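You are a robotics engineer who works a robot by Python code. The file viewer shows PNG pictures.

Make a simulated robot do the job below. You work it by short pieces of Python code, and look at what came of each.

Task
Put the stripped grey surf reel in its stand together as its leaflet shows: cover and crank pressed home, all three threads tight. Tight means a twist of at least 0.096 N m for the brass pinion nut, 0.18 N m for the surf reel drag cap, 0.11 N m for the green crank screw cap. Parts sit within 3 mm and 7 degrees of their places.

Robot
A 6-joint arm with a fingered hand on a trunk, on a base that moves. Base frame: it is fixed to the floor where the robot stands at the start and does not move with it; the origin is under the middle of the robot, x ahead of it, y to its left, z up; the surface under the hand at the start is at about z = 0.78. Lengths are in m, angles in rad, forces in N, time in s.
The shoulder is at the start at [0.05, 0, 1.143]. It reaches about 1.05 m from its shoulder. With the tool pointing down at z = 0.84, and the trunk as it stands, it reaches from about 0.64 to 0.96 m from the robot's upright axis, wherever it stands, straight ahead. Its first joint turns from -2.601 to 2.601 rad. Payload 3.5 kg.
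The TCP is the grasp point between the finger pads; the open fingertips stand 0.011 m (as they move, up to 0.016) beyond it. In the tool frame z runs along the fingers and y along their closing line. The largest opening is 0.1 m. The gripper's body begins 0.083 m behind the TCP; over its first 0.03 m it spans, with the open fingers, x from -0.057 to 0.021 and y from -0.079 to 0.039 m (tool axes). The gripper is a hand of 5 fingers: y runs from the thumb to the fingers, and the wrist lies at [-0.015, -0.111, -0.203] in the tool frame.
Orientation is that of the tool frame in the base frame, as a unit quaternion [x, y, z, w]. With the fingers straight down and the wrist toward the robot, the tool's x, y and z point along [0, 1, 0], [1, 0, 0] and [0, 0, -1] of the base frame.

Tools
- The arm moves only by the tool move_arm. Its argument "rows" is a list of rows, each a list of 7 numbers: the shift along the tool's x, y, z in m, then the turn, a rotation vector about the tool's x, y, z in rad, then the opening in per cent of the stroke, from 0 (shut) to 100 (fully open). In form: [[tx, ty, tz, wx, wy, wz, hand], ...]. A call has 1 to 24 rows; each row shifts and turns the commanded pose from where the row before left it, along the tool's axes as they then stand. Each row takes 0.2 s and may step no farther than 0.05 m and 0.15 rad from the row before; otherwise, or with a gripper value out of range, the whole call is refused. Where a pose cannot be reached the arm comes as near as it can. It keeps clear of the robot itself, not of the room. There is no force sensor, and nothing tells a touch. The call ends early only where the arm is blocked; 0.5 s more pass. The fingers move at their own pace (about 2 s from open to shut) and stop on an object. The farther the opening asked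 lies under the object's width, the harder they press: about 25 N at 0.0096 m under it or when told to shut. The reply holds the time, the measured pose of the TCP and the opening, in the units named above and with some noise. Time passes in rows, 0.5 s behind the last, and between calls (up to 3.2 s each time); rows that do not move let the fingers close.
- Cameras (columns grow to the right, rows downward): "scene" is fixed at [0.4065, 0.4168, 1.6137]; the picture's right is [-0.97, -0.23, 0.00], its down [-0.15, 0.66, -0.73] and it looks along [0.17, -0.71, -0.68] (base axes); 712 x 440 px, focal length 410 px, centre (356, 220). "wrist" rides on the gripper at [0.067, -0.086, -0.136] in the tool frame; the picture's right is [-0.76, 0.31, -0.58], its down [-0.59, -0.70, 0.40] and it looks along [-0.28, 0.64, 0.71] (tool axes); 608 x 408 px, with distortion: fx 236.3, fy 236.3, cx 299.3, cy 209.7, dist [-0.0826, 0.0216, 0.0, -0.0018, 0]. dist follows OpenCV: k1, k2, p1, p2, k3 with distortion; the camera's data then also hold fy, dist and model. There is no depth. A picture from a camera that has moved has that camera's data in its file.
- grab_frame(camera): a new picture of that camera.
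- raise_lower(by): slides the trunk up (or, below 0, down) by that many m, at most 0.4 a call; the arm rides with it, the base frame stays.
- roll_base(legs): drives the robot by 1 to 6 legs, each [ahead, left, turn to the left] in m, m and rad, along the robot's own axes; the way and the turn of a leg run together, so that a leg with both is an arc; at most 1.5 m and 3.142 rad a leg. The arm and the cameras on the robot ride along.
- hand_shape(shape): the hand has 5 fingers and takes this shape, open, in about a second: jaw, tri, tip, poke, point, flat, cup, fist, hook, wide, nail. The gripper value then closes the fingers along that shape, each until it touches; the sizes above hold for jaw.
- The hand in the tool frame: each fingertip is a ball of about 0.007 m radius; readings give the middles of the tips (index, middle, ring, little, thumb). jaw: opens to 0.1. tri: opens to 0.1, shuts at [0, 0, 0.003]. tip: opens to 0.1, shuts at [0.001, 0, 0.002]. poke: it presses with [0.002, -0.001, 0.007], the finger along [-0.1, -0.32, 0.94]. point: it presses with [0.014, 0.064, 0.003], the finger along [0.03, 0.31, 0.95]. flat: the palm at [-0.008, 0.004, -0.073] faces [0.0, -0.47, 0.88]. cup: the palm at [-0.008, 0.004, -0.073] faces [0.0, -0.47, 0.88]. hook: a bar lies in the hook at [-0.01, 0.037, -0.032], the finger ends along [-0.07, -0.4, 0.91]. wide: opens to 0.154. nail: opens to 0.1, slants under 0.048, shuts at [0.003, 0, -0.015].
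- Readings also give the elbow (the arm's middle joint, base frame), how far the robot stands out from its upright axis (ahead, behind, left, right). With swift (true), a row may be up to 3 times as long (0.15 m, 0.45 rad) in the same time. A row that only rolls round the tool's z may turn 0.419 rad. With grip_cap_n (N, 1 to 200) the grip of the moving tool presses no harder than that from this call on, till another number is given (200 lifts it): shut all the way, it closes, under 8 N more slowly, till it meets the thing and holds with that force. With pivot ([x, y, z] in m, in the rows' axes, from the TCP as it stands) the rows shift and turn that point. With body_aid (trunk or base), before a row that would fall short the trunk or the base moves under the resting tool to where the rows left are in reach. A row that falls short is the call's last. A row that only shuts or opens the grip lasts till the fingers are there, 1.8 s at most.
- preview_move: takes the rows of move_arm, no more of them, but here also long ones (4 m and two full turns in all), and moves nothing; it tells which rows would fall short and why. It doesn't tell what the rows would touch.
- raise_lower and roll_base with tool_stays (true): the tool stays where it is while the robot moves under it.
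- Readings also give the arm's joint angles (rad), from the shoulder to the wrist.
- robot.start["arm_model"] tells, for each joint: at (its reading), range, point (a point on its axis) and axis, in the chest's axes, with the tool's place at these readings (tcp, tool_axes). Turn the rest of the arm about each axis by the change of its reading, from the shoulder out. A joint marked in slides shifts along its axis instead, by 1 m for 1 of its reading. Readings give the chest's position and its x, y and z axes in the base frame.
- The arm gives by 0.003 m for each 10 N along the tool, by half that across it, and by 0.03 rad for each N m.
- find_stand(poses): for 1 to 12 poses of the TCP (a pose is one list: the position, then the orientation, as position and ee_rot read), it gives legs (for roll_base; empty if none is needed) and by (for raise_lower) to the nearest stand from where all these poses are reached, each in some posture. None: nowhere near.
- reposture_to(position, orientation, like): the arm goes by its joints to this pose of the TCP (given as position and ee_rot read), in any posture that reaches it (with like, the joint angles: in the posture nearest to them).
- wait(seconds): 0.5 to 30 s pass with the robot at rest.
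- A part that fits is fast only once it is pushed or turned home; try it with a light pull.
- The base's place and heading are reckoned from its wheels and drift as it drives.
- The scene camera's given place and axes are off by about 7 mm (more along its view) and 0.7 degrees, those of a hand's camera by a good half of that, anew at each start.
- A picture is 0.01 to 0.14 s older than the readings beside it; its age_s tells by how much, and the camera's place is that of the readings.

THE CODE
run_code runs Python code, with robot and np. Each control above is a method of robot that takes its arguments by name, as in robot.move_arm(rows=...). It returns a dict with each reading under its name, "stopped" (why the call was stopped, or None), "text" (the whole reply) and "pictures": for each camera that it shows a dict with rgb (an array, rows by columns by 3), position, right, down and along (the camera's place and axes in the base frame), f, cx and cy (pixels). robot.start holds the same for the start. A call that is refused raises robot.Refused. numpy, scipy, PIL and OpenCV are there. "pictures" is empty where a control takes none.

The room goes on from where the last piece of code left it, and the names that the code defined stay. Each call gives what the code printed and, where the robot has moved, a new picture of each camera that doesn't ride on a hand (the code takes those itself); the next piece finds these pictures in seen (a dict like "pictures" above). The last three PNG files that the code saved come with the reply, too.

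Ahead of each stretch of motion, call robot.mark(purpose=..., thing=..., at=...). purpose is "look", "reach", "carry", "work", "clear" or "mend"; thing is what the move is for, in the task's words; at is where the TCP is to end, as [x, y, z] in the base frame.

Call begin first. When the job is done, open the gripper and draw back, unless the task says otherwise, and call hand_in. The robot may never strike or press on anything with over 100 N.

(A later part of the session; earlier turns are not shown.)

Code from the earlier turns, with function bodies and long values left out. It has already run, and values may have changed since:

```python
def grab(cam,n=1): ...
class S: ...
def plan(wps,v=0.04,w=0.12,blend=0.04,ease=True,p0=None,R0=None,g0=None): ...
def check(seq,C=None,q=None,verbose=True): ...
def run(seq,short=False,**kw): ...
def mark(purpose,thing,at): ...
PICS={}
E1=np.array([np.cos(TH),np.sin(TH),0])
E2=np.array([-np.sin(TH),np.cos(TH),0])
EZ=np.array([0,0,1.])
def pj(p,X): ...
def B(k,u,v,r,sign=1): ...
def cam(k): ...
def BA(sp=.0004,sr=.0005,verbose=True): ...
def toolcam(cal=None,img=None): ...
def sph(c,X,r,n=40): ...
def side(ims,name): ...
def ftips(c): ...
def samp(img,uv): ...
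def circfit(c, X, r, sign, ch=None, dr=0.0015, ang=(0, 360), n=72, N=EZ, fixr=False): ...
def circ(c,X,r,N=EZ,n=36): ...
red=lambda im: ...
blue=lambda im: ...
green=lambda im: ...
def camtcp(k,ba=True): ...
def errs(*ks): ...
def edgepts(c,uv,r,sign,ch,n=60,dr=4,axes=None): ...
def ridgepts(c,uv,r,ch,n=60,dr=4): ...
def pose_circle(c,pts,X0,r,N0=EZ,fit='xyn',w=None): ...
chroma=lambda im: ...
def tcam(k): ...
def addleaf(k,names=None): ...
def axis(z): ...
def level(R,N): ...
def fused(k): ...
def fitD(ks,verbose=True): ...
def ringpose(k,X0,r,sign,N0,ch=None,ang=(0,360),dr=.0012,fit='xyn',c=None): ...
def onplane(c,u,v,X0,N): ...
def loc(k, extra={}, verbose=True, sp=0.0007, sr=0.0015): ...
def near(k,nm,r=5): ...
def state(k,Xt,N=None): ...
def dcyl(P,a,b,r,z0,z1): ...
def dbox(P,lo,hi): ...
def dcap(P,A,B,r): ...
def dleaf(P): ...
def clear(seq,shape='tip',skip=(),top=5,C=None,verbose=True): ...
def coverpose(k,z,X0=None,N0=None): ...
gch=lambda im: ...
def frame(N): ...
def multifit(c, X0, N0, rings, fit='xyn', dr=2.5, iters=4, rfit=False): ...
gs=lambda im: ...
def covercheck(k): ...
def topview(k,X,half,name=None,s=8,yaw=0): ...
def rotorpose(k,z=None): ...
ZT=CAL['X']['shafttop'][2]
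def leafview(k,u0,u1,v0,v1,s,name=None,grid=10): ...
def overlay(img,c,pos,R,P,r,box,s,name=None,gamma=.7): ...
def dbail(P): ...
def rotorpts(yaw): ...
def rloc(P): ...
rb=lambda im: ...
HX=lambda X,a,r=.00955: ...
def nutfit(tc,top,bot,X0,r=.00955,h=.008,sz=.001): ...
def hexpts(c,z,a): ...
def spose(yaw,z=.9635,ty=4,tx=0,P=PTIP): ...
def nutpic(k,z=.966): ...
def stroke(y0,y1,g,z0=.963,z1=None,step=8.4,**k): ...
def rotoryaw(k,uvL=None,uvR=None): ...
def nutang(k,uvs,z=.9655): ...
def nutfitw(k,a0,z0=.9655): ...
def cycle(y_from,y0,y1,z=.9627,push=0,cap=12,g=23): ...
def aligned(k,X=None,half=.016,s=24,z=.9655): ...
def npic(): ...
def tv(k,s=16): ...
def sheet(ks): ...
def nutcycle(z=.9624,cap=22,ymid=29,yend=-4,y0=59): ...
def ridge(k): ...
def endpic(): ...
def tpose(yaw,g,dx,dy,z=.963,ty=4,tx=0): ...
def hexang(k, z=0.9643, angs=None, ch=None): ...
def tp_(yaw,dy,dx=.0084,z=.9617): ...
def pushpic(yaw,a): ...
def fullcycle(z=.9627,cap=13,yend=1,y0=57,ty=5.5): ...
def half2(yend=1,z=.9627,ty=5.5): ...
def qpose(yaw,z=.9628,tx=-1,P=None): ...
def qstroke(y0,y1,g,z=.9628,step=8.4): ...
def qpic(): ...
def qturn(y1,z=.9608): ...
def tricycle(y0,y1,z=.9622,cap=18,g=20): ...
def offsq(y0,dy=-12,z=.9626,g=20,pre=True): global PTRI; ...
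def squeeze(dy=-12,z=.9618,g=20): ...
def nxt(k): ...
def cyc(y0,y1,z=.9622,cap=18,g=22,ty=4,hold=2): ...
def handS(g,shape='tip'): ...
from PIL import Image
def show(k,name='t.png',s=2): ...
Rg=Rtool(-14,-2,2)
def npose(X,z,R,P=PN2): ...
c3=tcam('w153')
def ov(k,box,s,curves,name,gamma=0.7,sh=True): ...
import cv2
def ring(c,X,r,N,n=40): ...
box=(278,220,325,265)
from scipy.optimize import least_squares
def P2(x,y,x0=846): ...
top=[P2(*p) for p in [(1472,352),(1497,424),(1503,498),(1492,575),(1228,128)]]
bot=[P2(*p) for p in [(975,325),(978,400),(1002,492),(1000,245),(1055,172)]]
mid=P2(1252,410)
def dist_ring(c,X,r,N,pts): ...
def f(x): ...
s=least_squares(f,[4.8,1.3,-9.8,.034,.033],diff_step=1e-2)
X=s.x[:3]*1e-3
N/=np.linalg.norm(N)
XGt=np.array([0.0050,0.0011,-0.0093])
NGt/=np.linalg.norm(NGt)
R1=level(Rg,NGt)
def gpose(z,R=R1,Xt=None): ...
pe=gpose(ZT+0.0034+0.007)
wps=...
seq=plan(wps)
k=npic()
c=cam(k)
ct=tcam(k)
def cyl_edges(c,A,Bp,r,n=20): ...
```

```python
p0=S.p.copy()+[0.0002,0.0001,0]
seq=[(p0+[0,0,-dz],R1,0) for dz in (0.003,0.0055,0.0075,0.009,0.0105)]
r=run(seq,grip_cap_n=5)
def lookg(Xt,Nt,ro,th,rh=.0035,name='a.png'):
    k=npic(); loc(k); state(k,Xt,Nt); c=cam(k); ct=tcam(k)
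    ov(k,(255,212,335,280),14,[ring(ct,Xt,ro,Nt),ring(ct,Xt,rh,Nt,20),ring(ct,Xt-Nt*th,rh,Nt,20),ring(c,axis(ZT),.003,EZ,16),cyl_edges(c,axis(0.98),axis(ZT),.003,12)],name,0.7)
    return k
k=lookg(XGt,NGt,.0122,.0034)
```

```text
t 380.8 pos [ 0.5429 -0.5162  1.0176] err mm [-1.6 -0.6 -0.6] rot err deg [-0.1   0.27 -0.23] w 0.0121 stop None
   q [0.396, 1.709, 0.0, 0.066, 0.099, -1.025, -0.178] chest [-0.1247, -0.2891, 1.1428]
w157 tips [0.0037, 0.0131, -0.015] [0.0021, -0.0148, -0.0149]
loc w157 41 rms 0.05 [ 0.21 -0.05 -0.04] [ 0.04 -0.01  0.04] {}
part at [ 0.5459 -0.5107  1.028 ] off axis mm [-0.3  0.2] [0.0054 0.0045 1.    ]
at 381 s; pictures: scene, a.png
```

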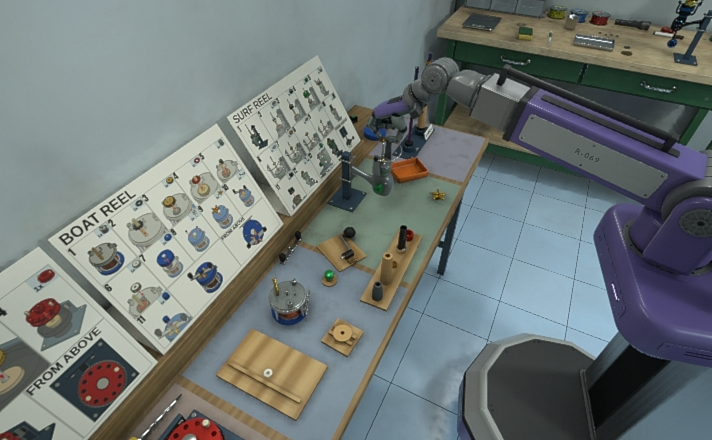

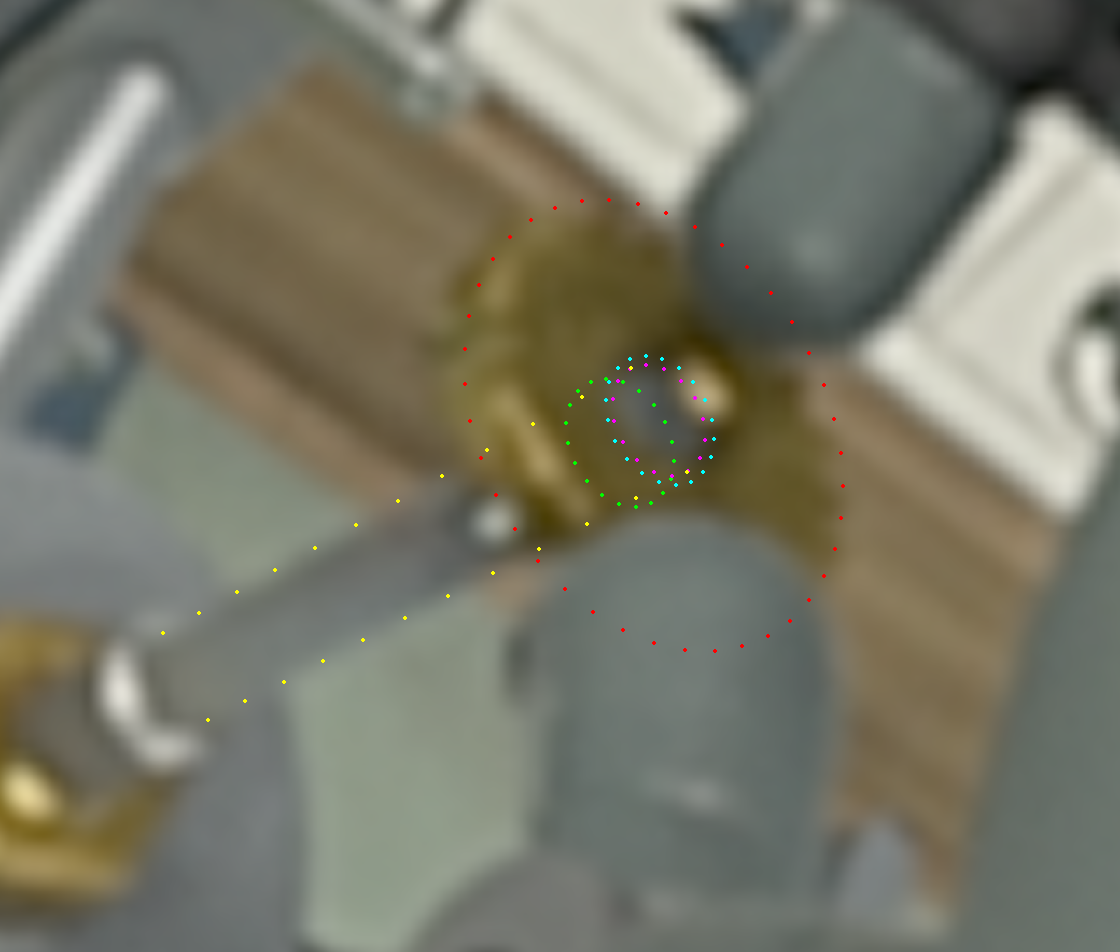

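```python
p0=S.p.copy()
seq=[(p0+[0,0,-dz],R1,0) for dz in (0.003,0.007,0.012,0.018,0.024,0.029,0.033,0.035)]
r=run(seq,grip_cap_n=5)
k=lookg(XGt,NGt,.0122,.0034)
```

```text
t 383.7 pos [ 0.5514 -0.5213  1.0099] err mm [ 6.9 -5.7 26.7] rot err deg [ 0.46 -1.19 -0.22] w 0.0072 stop stopped in row 8: the arm was blocked; the commanded pose is now the measured one
   q [0.407, 1.686, 0.0, 0.07, 0.129, -0.983, -0.192] chest [-0.1253, -0.288, 1.1433]
clock: 383.7
position: [0.5514, -0.5213, 1.0099]
ee_rot: [0.788, 0.614, 0.022, 0.026]
grip_width: 0.0072
shape: nail
fingertips: [[0.0053, 0.0068, -0.0221], [-0.0079, -0.0162, -0.0464], [-0.0226, -0.0196, -0.0531], [-0.0315, -0.0172, -0.0604], [0.0022, -0.0148, -0.0117]]
joint angles: [0.407, 1.686, 0.0, 0.07, 0.129, -0.983, -0.192]
elbow: [0.3381, -0.4671, 1.1974]
joints allow a turn about the tool's z of: [2.269, -1.222]
trunk travel left (down, up): [-0.638, 0.072]
robot x, y, heading: [-0.124, -0.2905, -0.002]
stands out: [0.729, 0.342, 0.31, 0.31]
chest position: [-0.1253, -0.288, 1.1433]
chest axes: [[1.0, -0.0014, -0.0001], [0.0014, 1.0, -0.0002], [0.0001, 0.0002, 1.0]]
stopped in row 8: the arm was blocked; the commanded pose is now the measured one
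w158 tips [0.0053, 0.0068, -0.0221] [0.0022, -0.0148, -0.0117]
loc w158 39 rms 0.06 [-0.42 -0.24 -0.05] [-0.03 -0.   -0.07] {}
part at [ 0.5524 -0.5159  1.0195] off axis mm [ 6.2 -5. ] [-0.0215 -0.0069  0.9997]
at 384 s; pictures: scene, a.png
```

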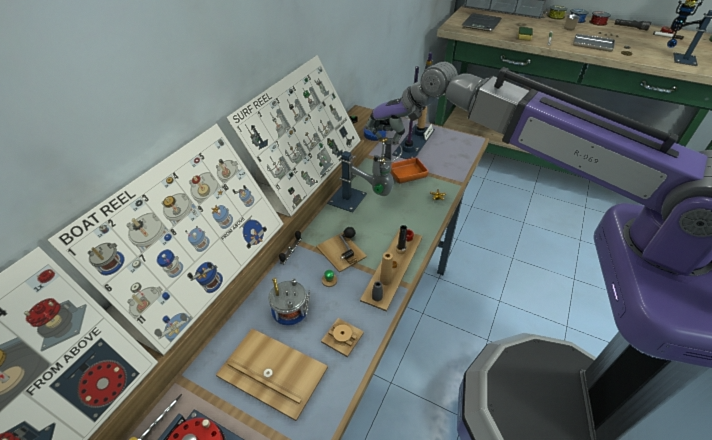

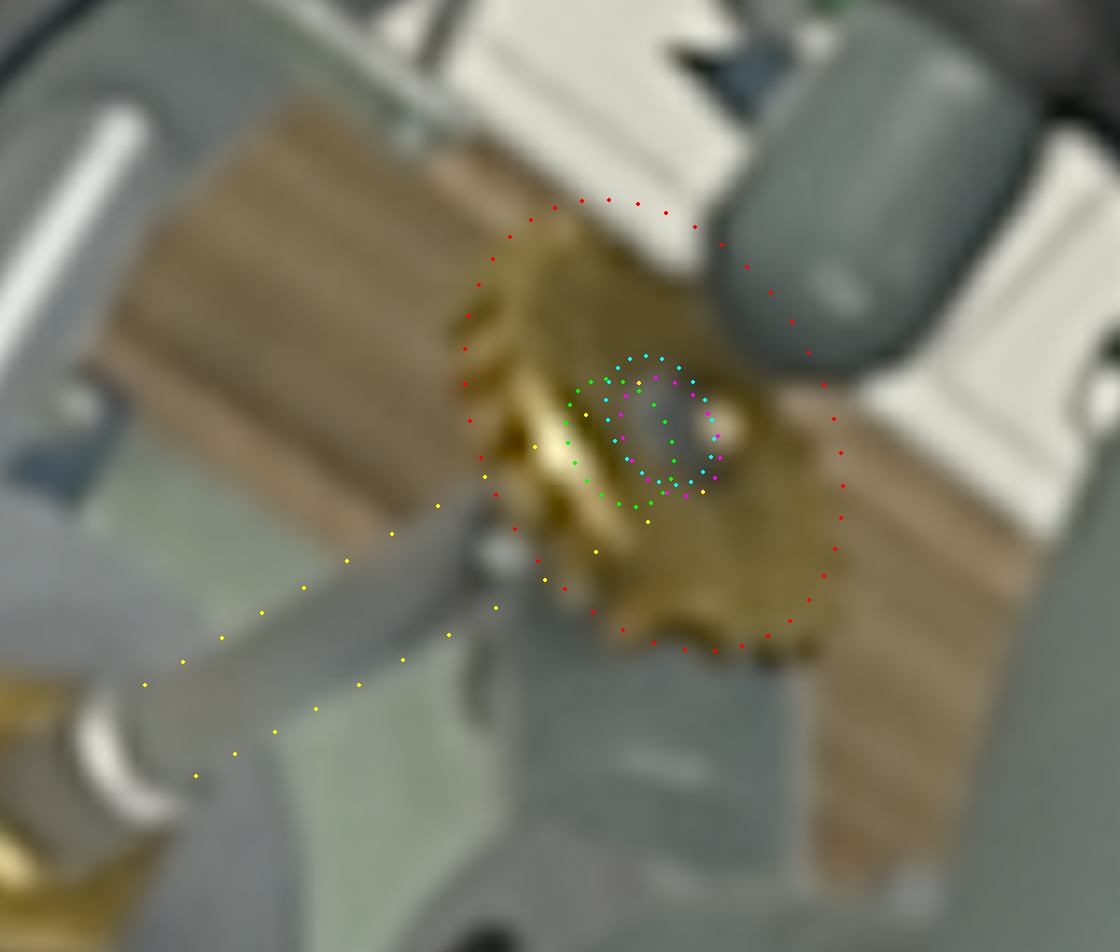

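```python
def sync():
    from scipy.spatial.transform import Rotation as Rot
    S.p=np.array(S.last['position'],float); S.R=Rot.from_quat(S.last['ee_rot']).as_matrix()
print(S.p, S.last['position'])
k='w158'; tp,Rt=camtcp(k); tips=np.array(PICS[k]['tips'])
for i in (0,4):
    W=tp+Rt@tips[i]; print(i,W,'rel ab',np.round(np.array([(W-axis(ZT))@E1,(W-axis(ZT))@E2,W[2]-ZT])*1e3,1))
c=cam(k); d=c['position']-axis(ZT); print('cam rel',d@E1,d@E2,d[2])
PICS['w158b']=dict(PICS['w158']); PICS['w158b']['rgb']=grab('wrist',16)['rgb']
ov('w158b',(275,215,330,275),22,[[pj(c,tp+Rt@tips[0])[0],pj(c,tp+Rt@tips[4])[0]],[pj(c,axis(ZT))[0]]],'a.png',0.65)
ps=grab('scene',12); PICS['sc158']=ps
cs=cam('S'); u,v=pj(cs,axis(ZT))[0]; print(u,v)
ov(ps,(int(u)-22,int(v)-22,int(u)+22,int(v)+22),20,[[[u,v]]],'b.png',0.7)
```

```text
[ 0.5514 -0.5213  1.0099] [0.5514, -0.5213, 1.0099]
0 [ 0.5571 -0.5168  1.0326] rel ab [12.1 -3.1  5.1]
4 [ 0.5361 -0.5147  1.0208] rel ab [-8.8 -6.1 -6.8]
cam rel -0.09480282607015188 0.0594650407678125 0.11363268825846684
382.8721675558197 138.64060360962256
at 384 s; pictures: a.png, b.png
```

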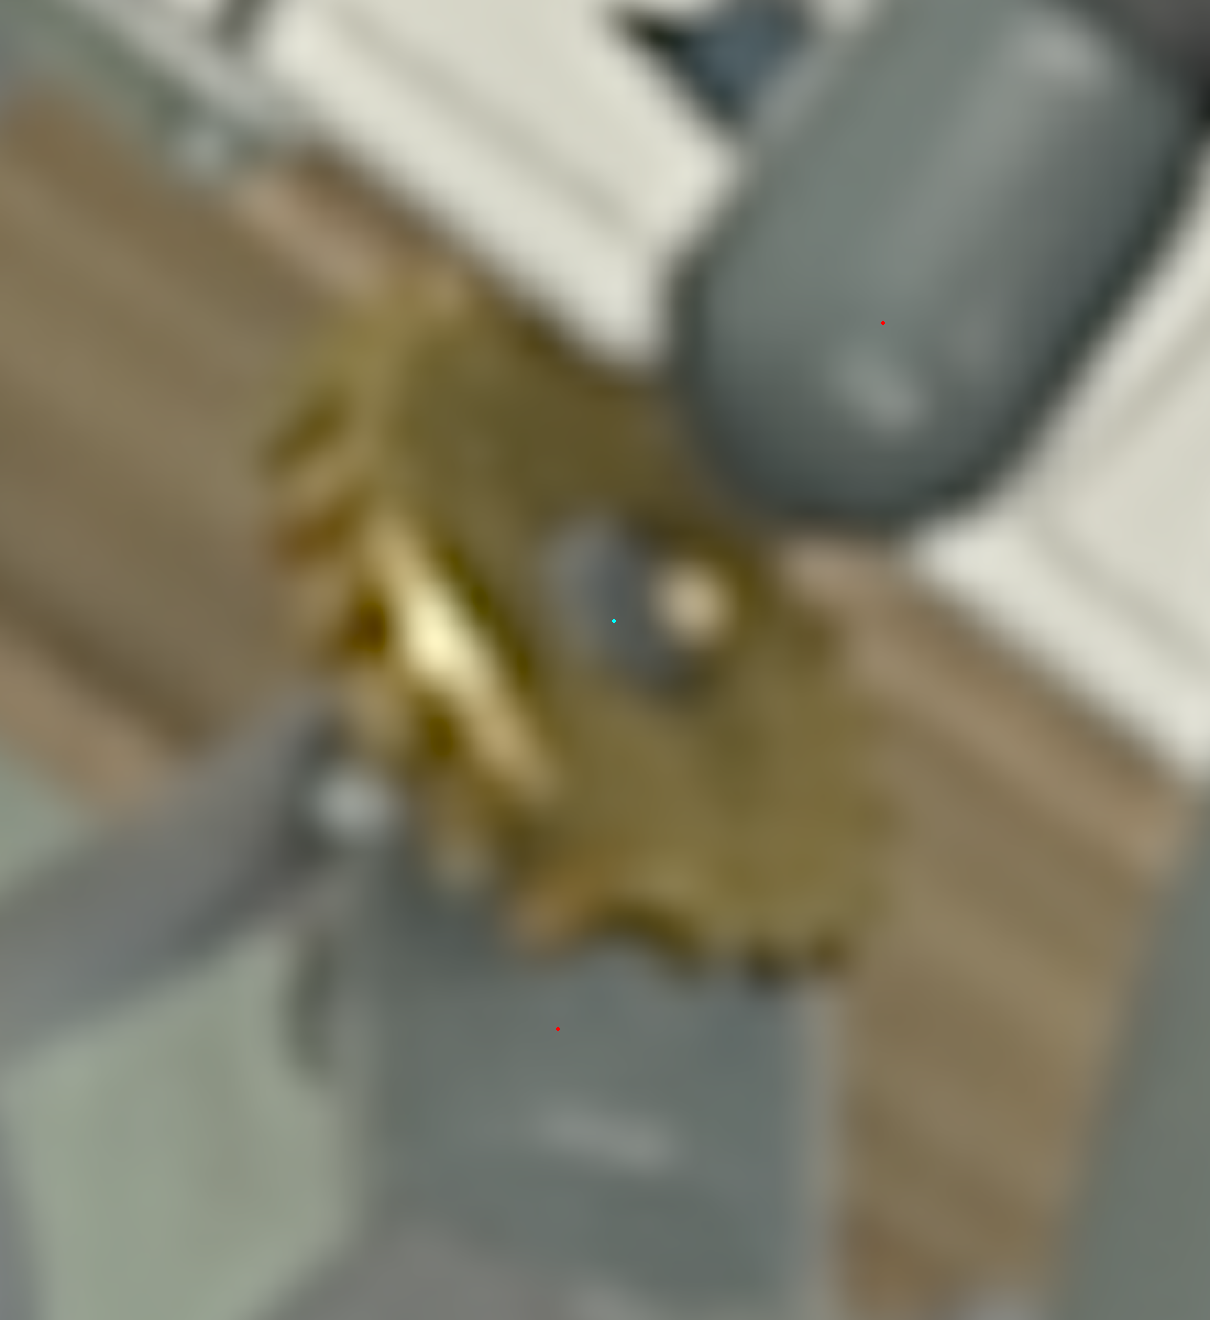

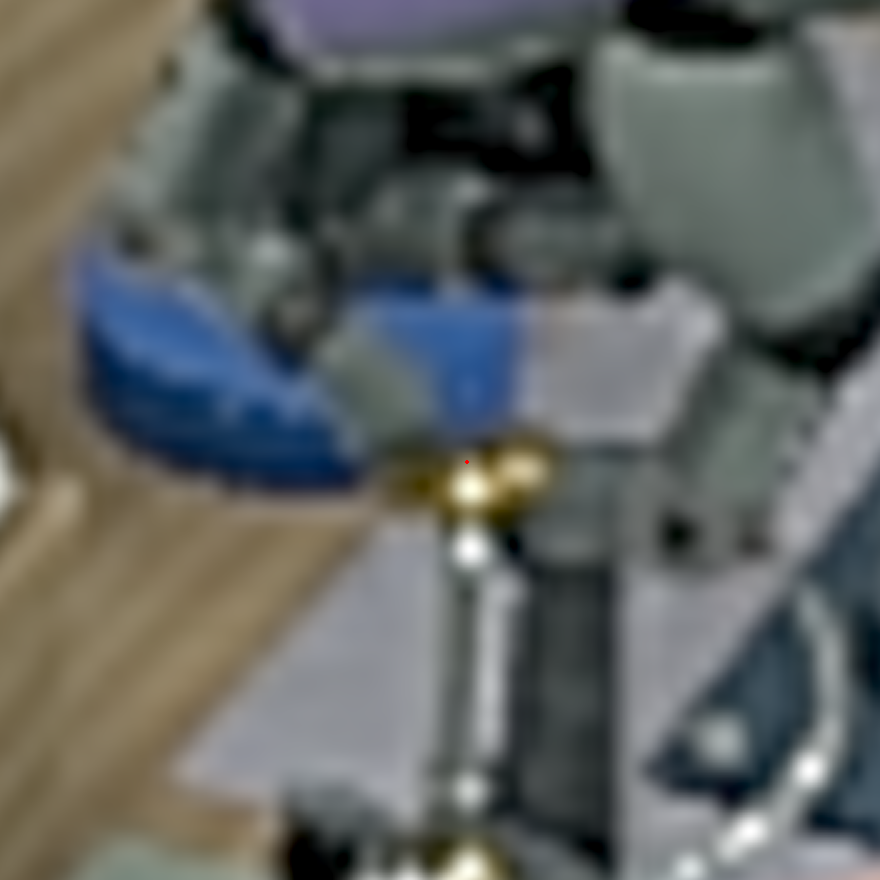

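```python
sync()
mark('mend','brass click gear',S.p-0.008*E1)
p0=S.p.copy(); Rm=S.R.copy()
d=-0.008*E1+0.002*E2+0.002*EZ
seq=[(p0+d*t,Rm,g) for t,g in ((0.25,0),(0.5,0),(0.75,5),(1.0,10),(1.0,14))]
r=run(seq,grip_cap_n=5)
def rel(W): 
    d=np.array(W)-axis(ZT); return np.round(np.array([d@E1,d@E2,d[2]])*1e3,1)
def lookm(box=(265,205,340,285),s=14,name='a.png',ii=(0,4)):
    k=npic(); loc(k); tp,Rt=camtcp(k); tips=np.array(PICS[k]['tips']); c=cam(k)
    print('tips rel',[rel(tp+Rt@tips[i]) for i in ii])
    ov(k,box,s,[[pj(c,tp+Rt@tips[i])[0] for i in ii],ring(c,axis(ZT),.003,EZ,12)],name,0.7); return k
k=lookm()
```

```text
t 385.2 pos [ 0.5443 -0.5179  1.0124] err mm [ 0.2 -0.5  0.5] rot err deg [-0.14  0.18 -0.08] w 0.0161 stop None
   q [0.407, 1.693, 0.0, 0.063, 0.124, -0.991, -0.188] chest [-0.124, -0.2885, 1.1417]
w159 tips [0.0055, 0.0134, -0.0181] [0.0027, -0.0184, -0.0114]
loc w159 39 rms 0.06 [ 0.62  0.77 -0.17] [-0.05 -0.03  0.01] {}
tips rel [array([12.3, -2.5,  4.1]), array([-19. ,  -5.2,  -4.7])]
at 385 s; pictures: scene, a.png
```

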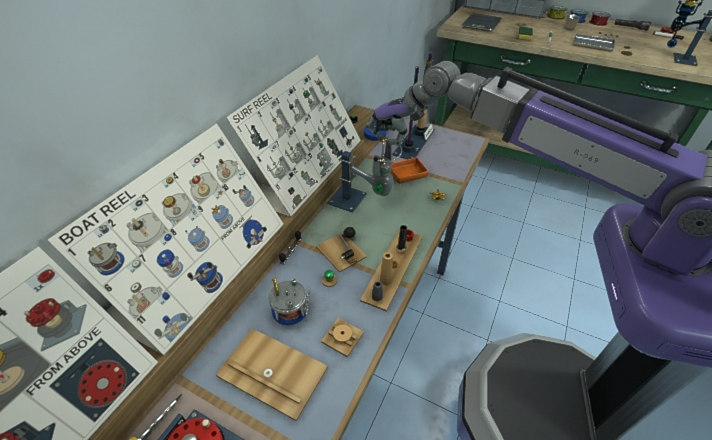

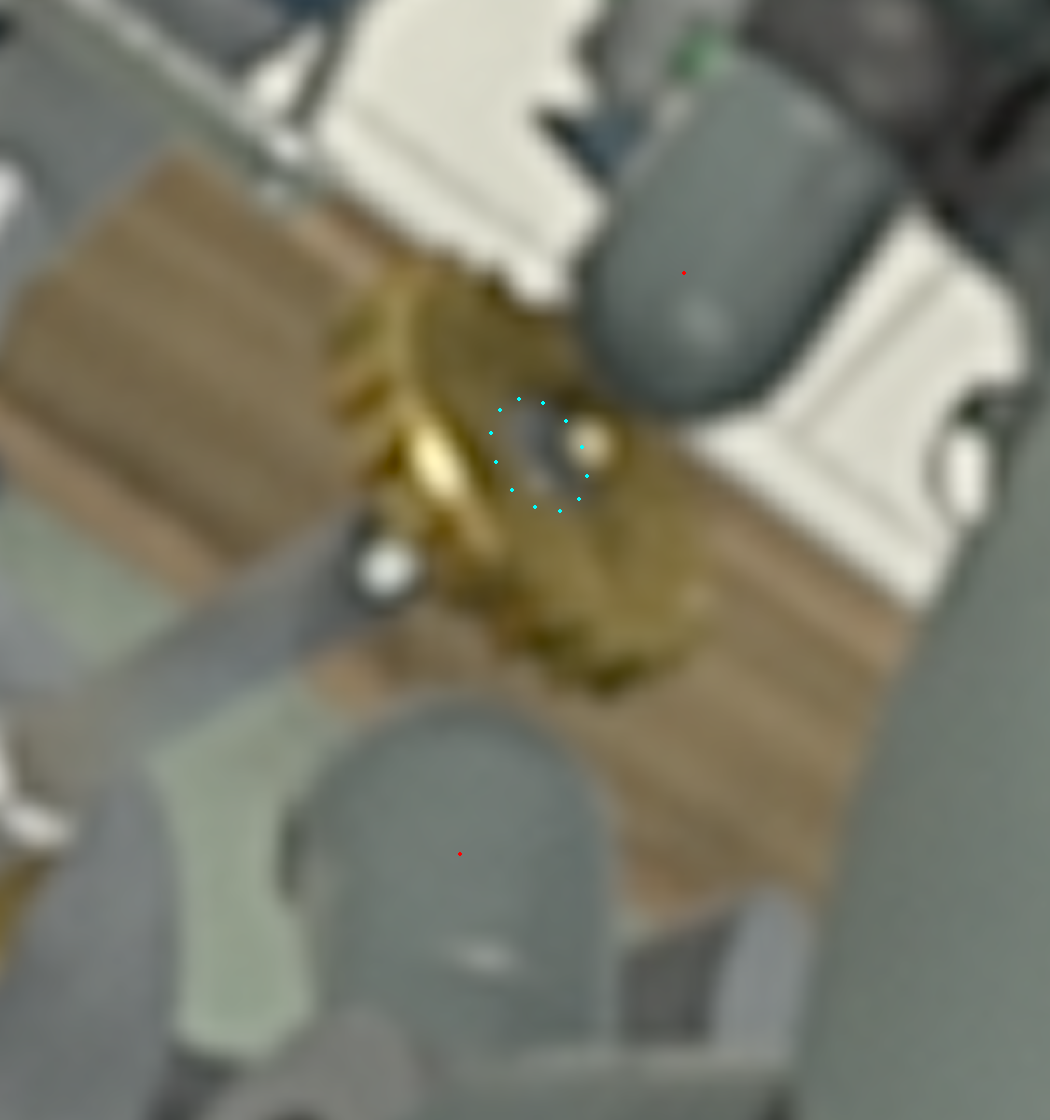

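```python
p0=S.p.copy()
offs=[(-0.001,0.001,0.0015),(-0.002,0.0015,0.003),(-0.0035,0.002,0.0045),(-0.0045,0.0025,0.006),(-0.005,0.0025,0.0075)]
seq=[(p0+a*E1+b*E2+z*EZ,Rm,14) for a,b,z in offs]
r=run(seq,grip_cap_n=5)
k=lookm((255,205,340,290),13)
```

```text
t 386.7 pos [ 0.5395 -0.5139  1.0176] err mm [-0.4 -0.1 -1.8] rot err deg [-0.12  0.34 -0.08] w 0.0148 stop None
   q [0.401, 1.705, 0.0, 0.059, 0.119, -1.005, -0.182] chest [-0.1239, -0.2885, 1.1416]
w160 tips [0.0038, 0.0153, -0.0147] [0.0033, -0.014, -0.0146]
loc w160 41 rms 0.05 [-0.79  0.7   0.14] [ 0.03 -0.02  0.04] {}
tips rel [array([10. , -0.3,  6.1]), array([-19.3,  -0.7,   4.2])]
at 387 s; pictures: scene, a.png
```

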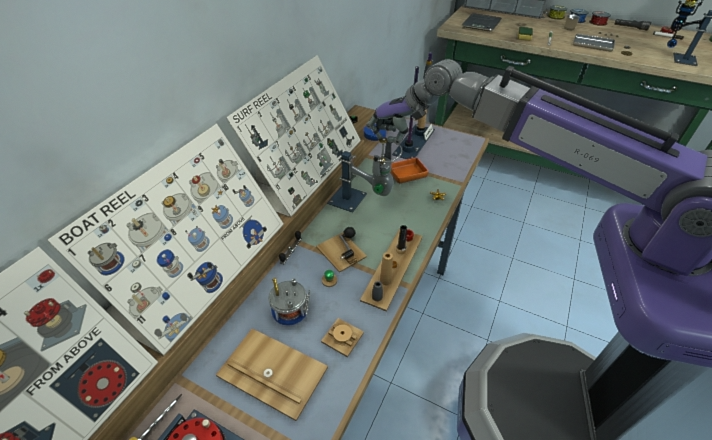

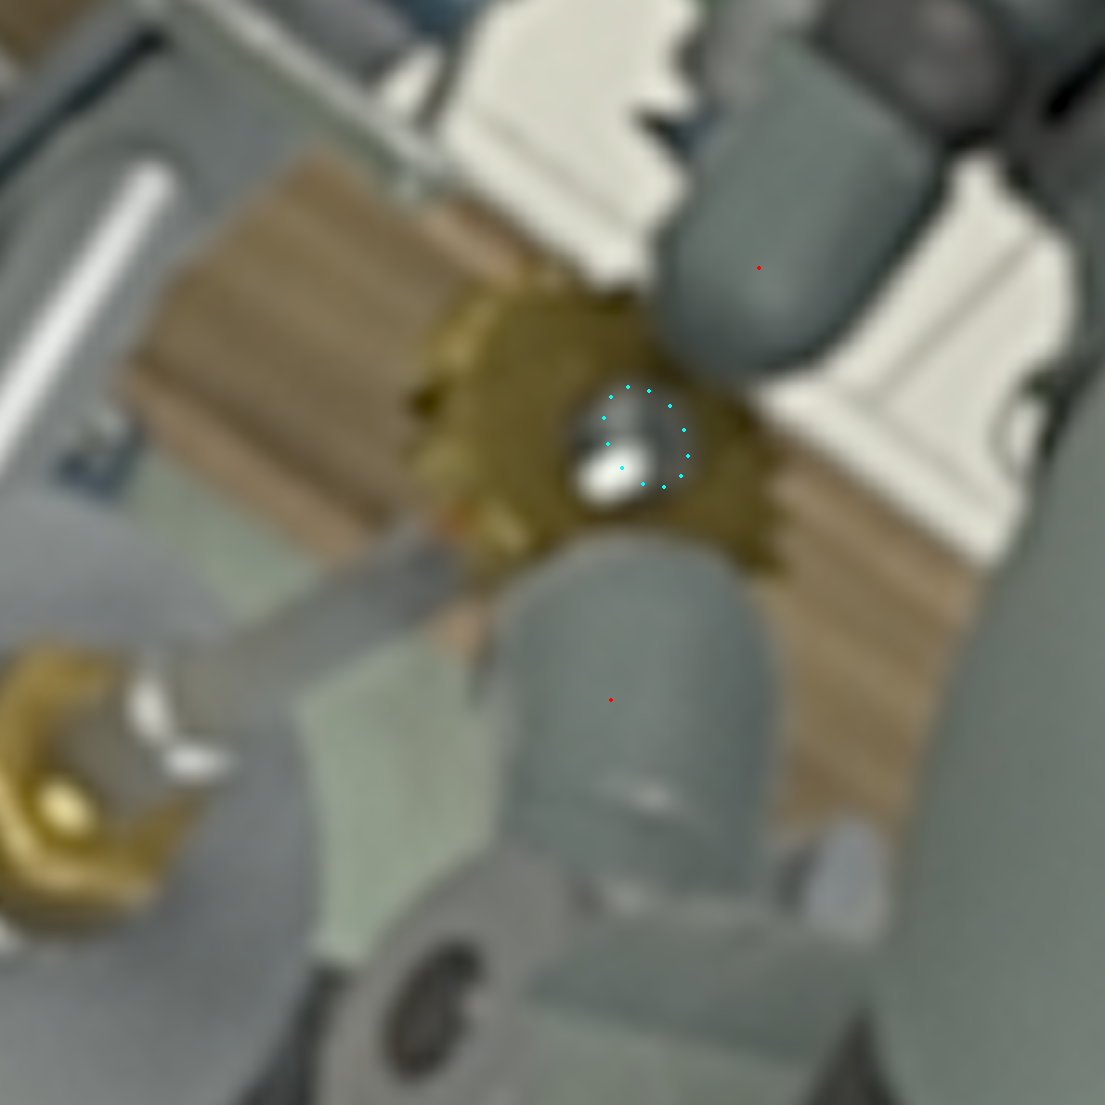

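```python
k=lookm((245,205,340,300),12)
c=cam(k)
N=EZ; 
ov(k,(270,218,325,268),20,[ring(c,axis(1.0245),.0122,N),ring(c,axis(1.0245-.0034),.0122,N),ring(c,axis(1.0245),.0033,N,16)],'b.png',0.6)
ps=grab('scene',12); PICS['sc161']=ps
u,v=pj(cs,axis(ZT))[0]
ov(ps,(int(u)-22,int(v)-15,int(u)+22,int(v)+29),20,[[[u,v]]],'c.png',0.7)
```

```text
w161 tips [0.0038, 0.0153, -0.0147] [0.0033, -0.014, -0.0146]
loc w161 41 rms 0.05 [-0.79  0.71  0.15] [ 0.03 -0.02  0.04] {}
tips rel [array([10. , -0.3,  6.1]), array([-19.3,  -0.6,   4.2])]
at 387 s; pictures: a.png, b.png, c.png
```

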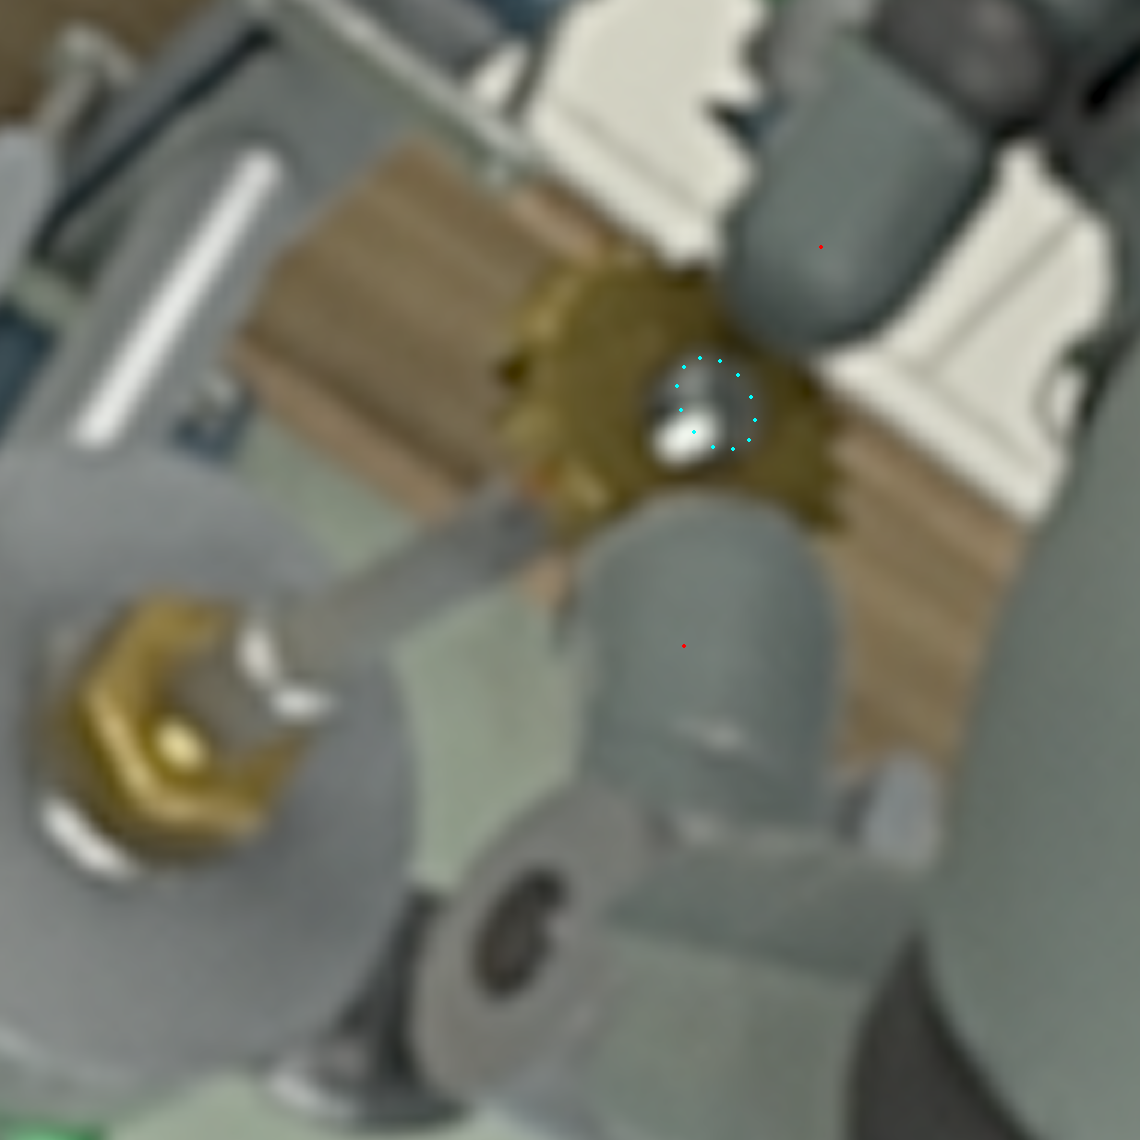

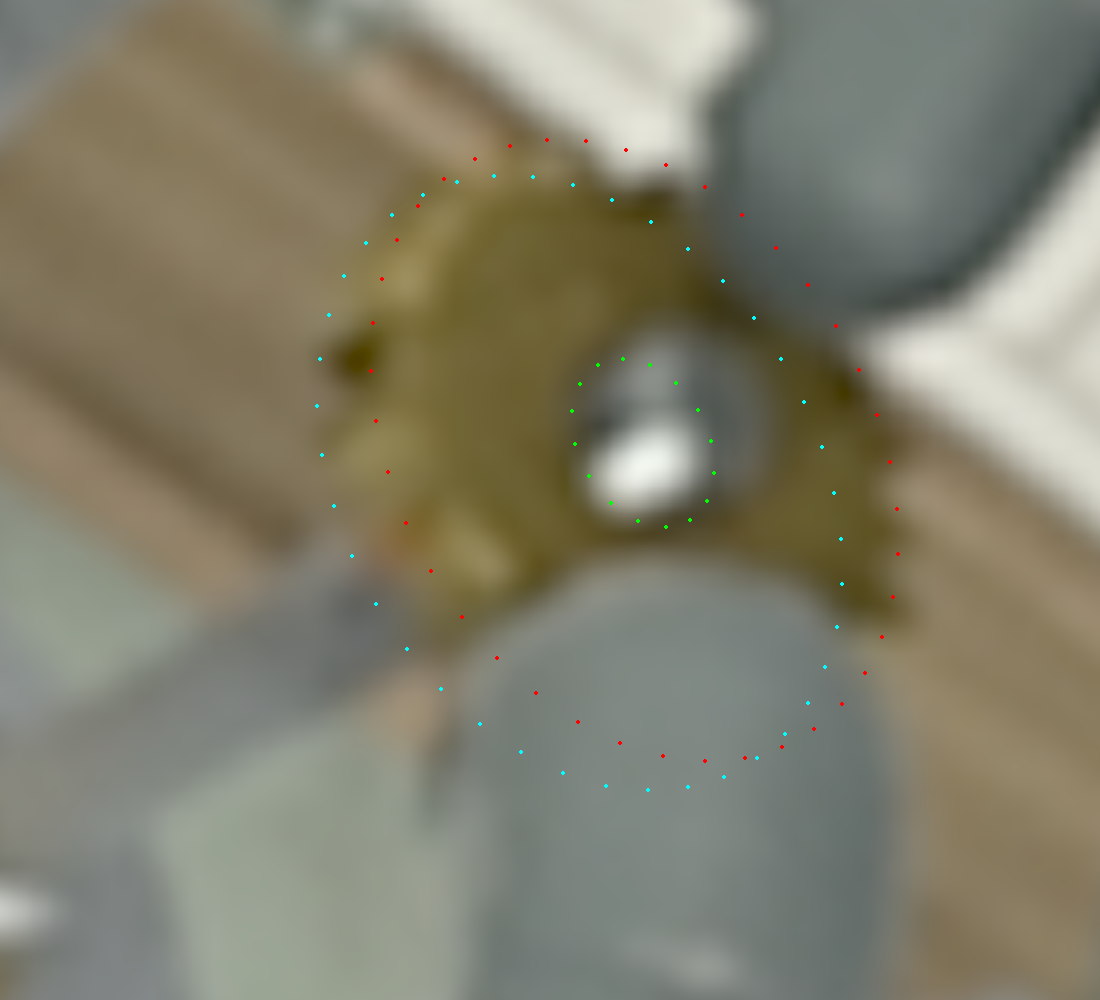

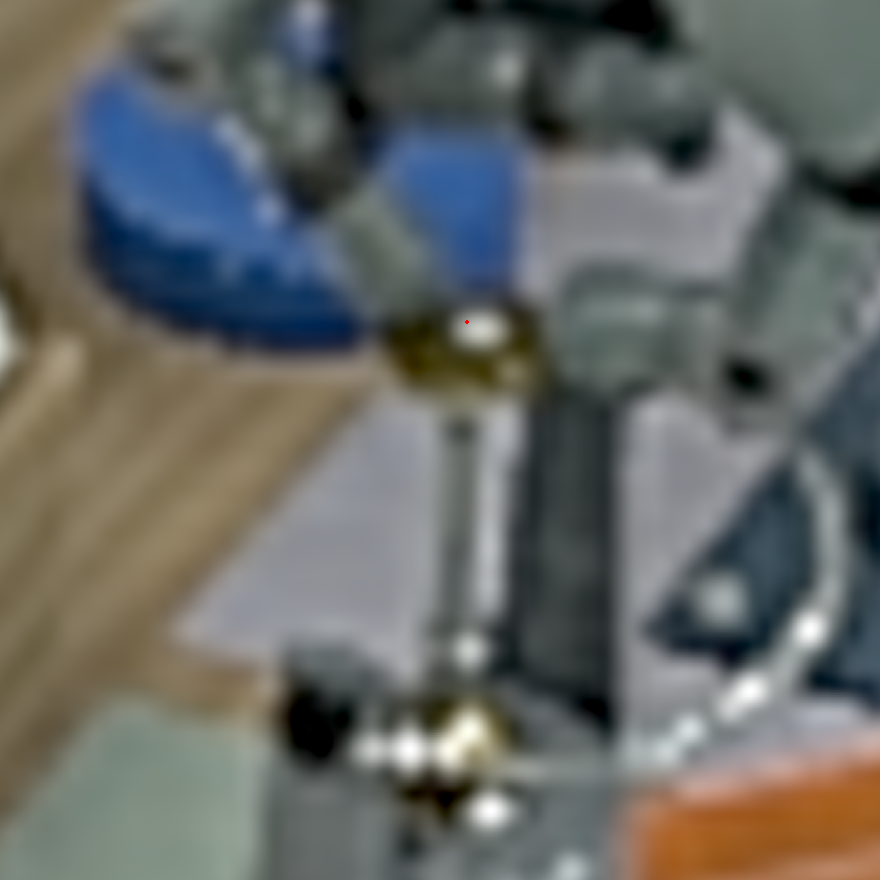

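```python
def sideview(k,z0,z1,half,s=20,X=None):
    c=cam(k); A=axis(z0) if X is None else np.array([X[0],X[1],z0]); v=c['position']-A; v[2]=0; v/=np.linalg.norm(v); e=np.cross(EZ,v)
    zs=np.arange(z1,z0,-0.001/s); xs=np.arange(-half,half,0.001/s)
    G=A[None,None,:]*[1,1,0]+xs[None,:,None]*e+zs[:,None,None]*EZ
    uv=pj(c,G.reshape(-1,3)).reshape(len(zs),len(xs),2).astype(np.float32)
    im=np.clip(PICS[k]['rgb'],0,255).astype(np.float32); bl=cv2.GaussianBlur(im,(0,0),1.2); im=np.clip(im+1.0*(im-bl),0,255)
    o=cv2.remap(im,uv[...,0],uv[...,1],cv2.INTER_CUBIC)
    return np.clip(o,0,255).astype(np.uint8)
cands=[]
for k in PICS:
    if not k.startswith('w') or 'tcp' not in PICS[k] or k=='w158b': continue
    try: c=cam(k)
    except: continue
    d=np.linalg.norm(c['position']-axis(ZT)); uv=pj(c,axis(ZT-0.005))[0]
    if d<0.2 and 0<uv[0]<608 and 0<uv[1]<408: cands.append((k,round(d,3),uv.round()))
print(len(cands)); print([(a,b) for a,b,c in cands])
ims=[sideview(k,0.975,1.037,0.009,14) for k in ['w151','w150','w143','w120','w74','w66','w156']]
Image.fromarray(np.hstack(ims)).save('a.png')
leafview('w66',0,260,0,290,6,'b.png',grid=0) if False else None
```

```text
122
[('w3', np.float64(0.192)), ('w9', np.float64(0.182)), ('w10', np.float64(0.159)), ('w11', np.float64(0.118)), ('w12', np.float64(0.119)), ('w17', np.float64(0.195)), ('w18', np.float64(0.151)), ('w19', np.float64(0.115)), ('w20', np.float64(0.116)), ('w21', np.float64(0.191)), ('w23', np.float64(0.193)), ('w24', np.float64(0.198)), ('w25', np.float64(0.12)), ('w26', np.float64(0.111)), ('w27', np.float64(0.11)), ('w28', np.float64(0.112)), ('w34', np.float64(0.174)), ('w35', np.float64(0.149)), ('w36', np.float64(0.149)), ('w41', np.float64(0.178)), ('w42', np.float64(0.156)), ('w43', np.float64(0.147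)), ('w44', np.float64(0.146)), ('w59', np.float64(0.183)), ('w60', np.float64(0.142)), ('w61', np.float64(0.136)), ('w62', np.float64(0.135)), ('w63', np.float64(0.177)), ('w64', np.float64(0.137)), ('w65', np.float64(0.136)), ('w66', np.float64(0.136)), ('w67', np.float64(0.136)), ('w68', np.float64(0.134)), ('w69', np.float64(0.134)), ('w70', np.float64(0.135)), ('w71', np.float64(0.136)), ('w72', np.float64(0.136)), ('w73', np.float64(0.135)), ('w74', np.float64(0.135)), ('w75', np.float64(0.136)), ('w76', np.float64(0.137)), ('w77', np.float64(0.135)), ('w78', np.float64(0.135)), ('w79', np.float64(0.135)), ('w80', np.float64(0.136)), ('w81', np.float64(0.135)), ('w82', np.float64(0.136)), ('w83', np.float64(0.136)), ('w84', np.float64(0.135)), ('w85', np.float64(0.136)), ('w86', np.float64(0.136)), ('w87', np.float64(0.135)), ('w88', np.float64(0.135)), ('w89', np.float64(0.135)), ('w90', np.float64(0.135)), ('w91', np.float64(0.136)), ('w92', np.float64(0.135)), ('w93', np.float64(0.135)), ('w94', np.float64(0.135)), ('w95', np.float64(0.135)), ('w96', np.float64(0.135)), ('w97', np.float64(0.135)), ('w98', np.float64(0.136)), ('w99', np.float64(0.135)), ('w100', np.float64(0.135)), ('w101', np.float64(0.134)), ('w102', np.float64(0.12)), ('w103', np.float64(0.116)), ('w104', np.float64(0.115)), ('w105', np.float64(0.115)), ('w106', np.float64(0.115)), ('w107', np.float64(0.135)), ('w108', np.float64(0.134)), ('w109', np.float64(0.135)), ('w110', np.float64(0.133)), ('w111', np.float64(0.133)), ('w112', np.float64(0.135)), ('w113', np.float64(0.136)), ('w114', np.float64(0.136)), ('w115', np.float64(0.135)), ('w116', np.float64(0.134)), ('w117', np.float64(0.135)), ('w118', np.float64(0.129)), ('w119', np.float64(0.136)), ('w120', np.float64(0.176)), ('w121', np.float64(0.14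)), ('w122', np.float64(0.14)), ('w123', np.float64(0.14)), ('w124', np.float64(0.142)), ('w125', np.float64(0.143)), ('w126', np.float64(0.143)), ('w127', np.float64(0.14)), ('w128', np.float64(0.139)), ('w129', np.float64(0.14)), ('w130', np.float64(0.139)), ('w131', np.float64(0.14)), ('w132', np.float64(0.14)), ('w133', np.float64(0.14)), ('w134', np.float64(0.138)), ('w135', np.float64(0.139)), ('w136', np.float64(0.175)), ('w137', np.float64(0.135)), ('w138', np.float64(0.135)), ('w139', np.float64(0.136)), ('w140', np.float64(0.135)), ('w141', np.float64(0.133)), ('w142', np.float64(0.135)), ('w143', np.float64(0.175)), ('w144', np.float64(0.14)), ('w145', np.float64(0.142)), ('w146', np.float64(0.142)), ('w147', np.float64(0.142)), ('w148', np.float64(0.142)), ('w149', np.float64(0.142)), ('w150', np.float64(0.141)), ('w151', np.float64(0.18)), ('w156', np.float64(0.179)), ('w157', np.float64(0.171)), ('w158', np.float64(0.159)), ('w159', np.float64(0.165)), ('w160', np.float64(0.173)), ('w161', np.float64(0.173))]
at 387 s; pictures: a.png
```

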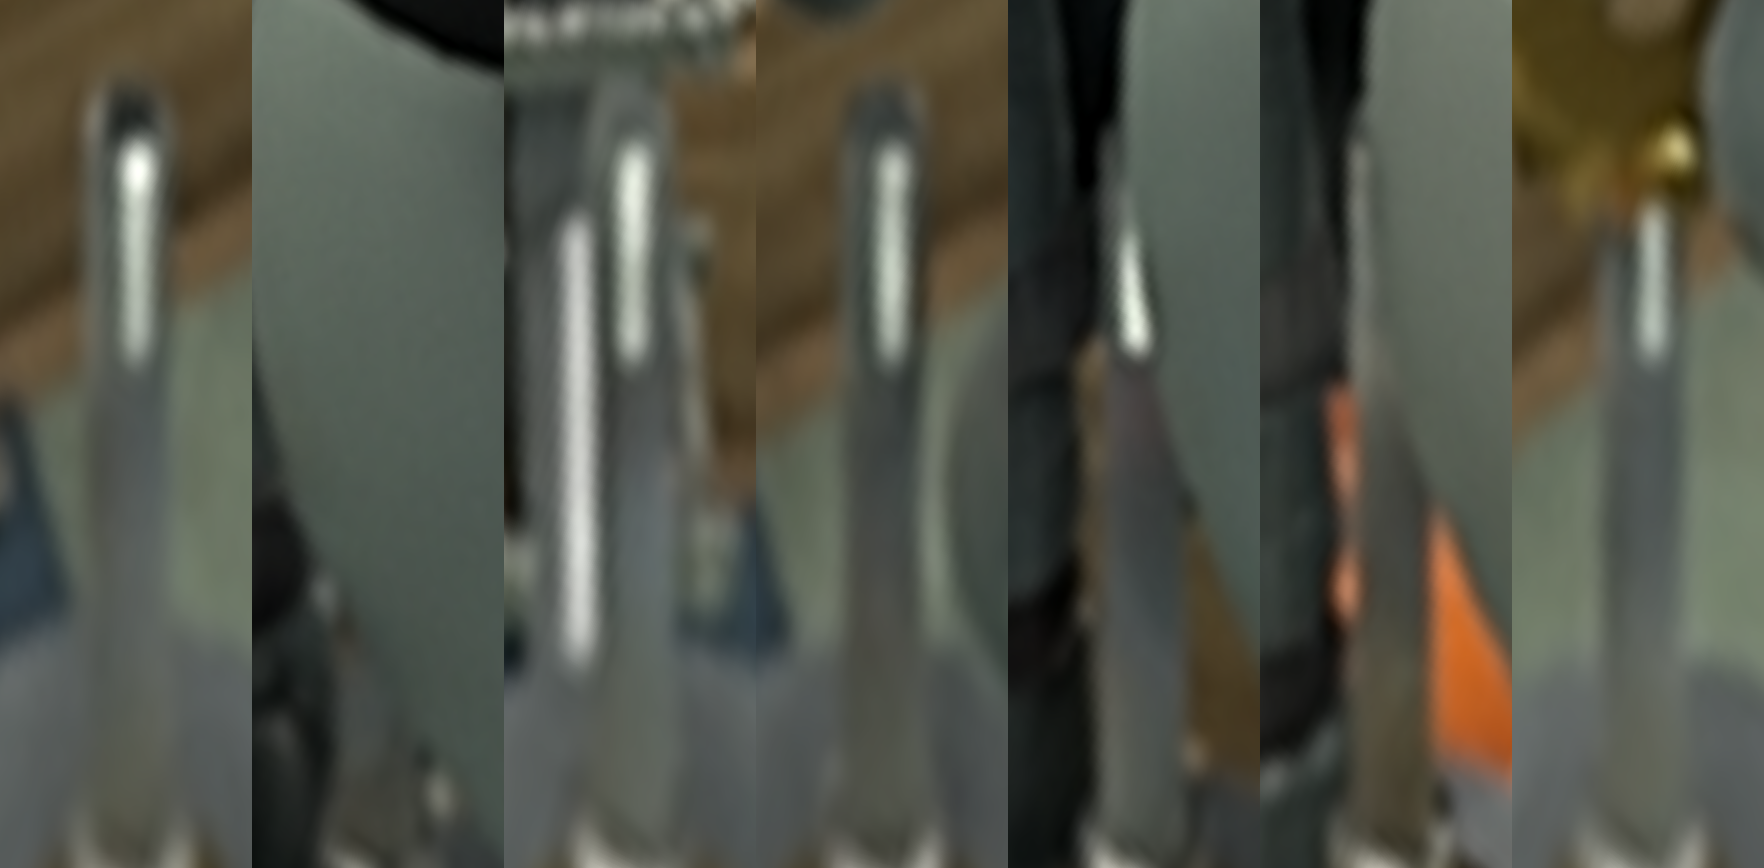

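```python
r=robot.wait(seconds=1.0); S.last=r
k=lookm((245,205,340,300),12)
```

```text
w162 tips [0.0038, 0.0153, -0.0147] [0.0033, -0.014, -0.0146]
loc w162 41 rms 0.05 [-0.75  0.7   0.14] [ 0.03 -0.02  0.04] {}
tips rel [array([10. ,  0. ,  6.2]), array([-19.3,  -0.4,   4.3])]
at 388 s; pictures: scene, a.png
```

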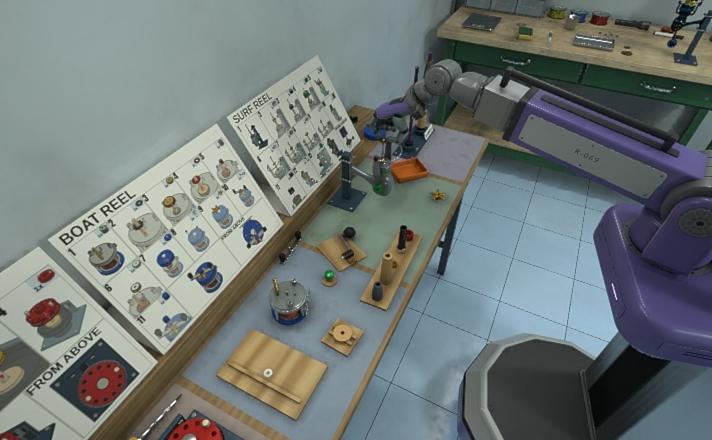

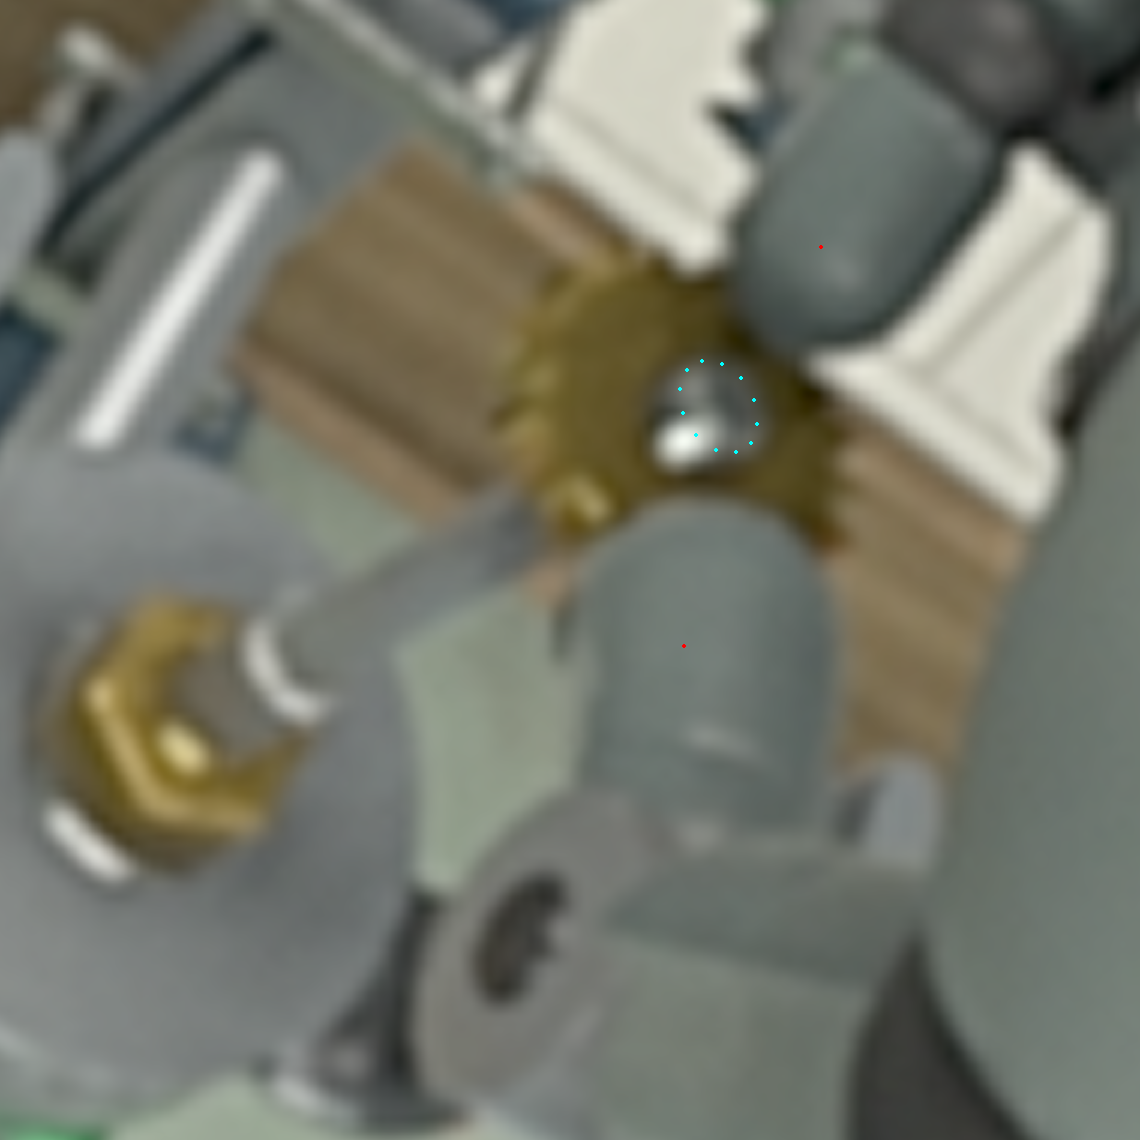

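```python
p0=S.p.copy()
offs=[(0.0005,0.003,14),(0.003,0.004,7),(0.0046,0.004,7),(0.0046,0.0035,7),(0.0046,0.002,7),(0.0046,0.0,7),(0.0046,-0.002,7)]
seq=[(p0+a*E1+z*EZ,Rm,g) for a,z,g in offs]
r=run(seq,grip_cap_n=5)
k=lookm((245,205,340,300),12)
```

```text
t 389.5 pos [ 0.5424 -0.5144  1.0183] err mm [-1.9  0.5  0.9] rot err deg [-0.14  0.18 -0.01] w 0.0137 stop None
   q [0.4, 1.703, 0.0, 0.061, 0.119, -1.002, -0.183] chest [-0.1244, -0.2883, 1.1417]
w163 tips [0.0026, 0.0143, -0.0136] [0.0027, -0.0152, -0.0152]
loc w163 41 rms 0.05 [1.06 0.57 0.22] [-0.03 -0.07  0.06] {}
tips rel [array([11.3, -1.7,  4.3]), array([-18.3,  -1.5,   4. ])]
at 390 s; pictures: scene, a.png
```

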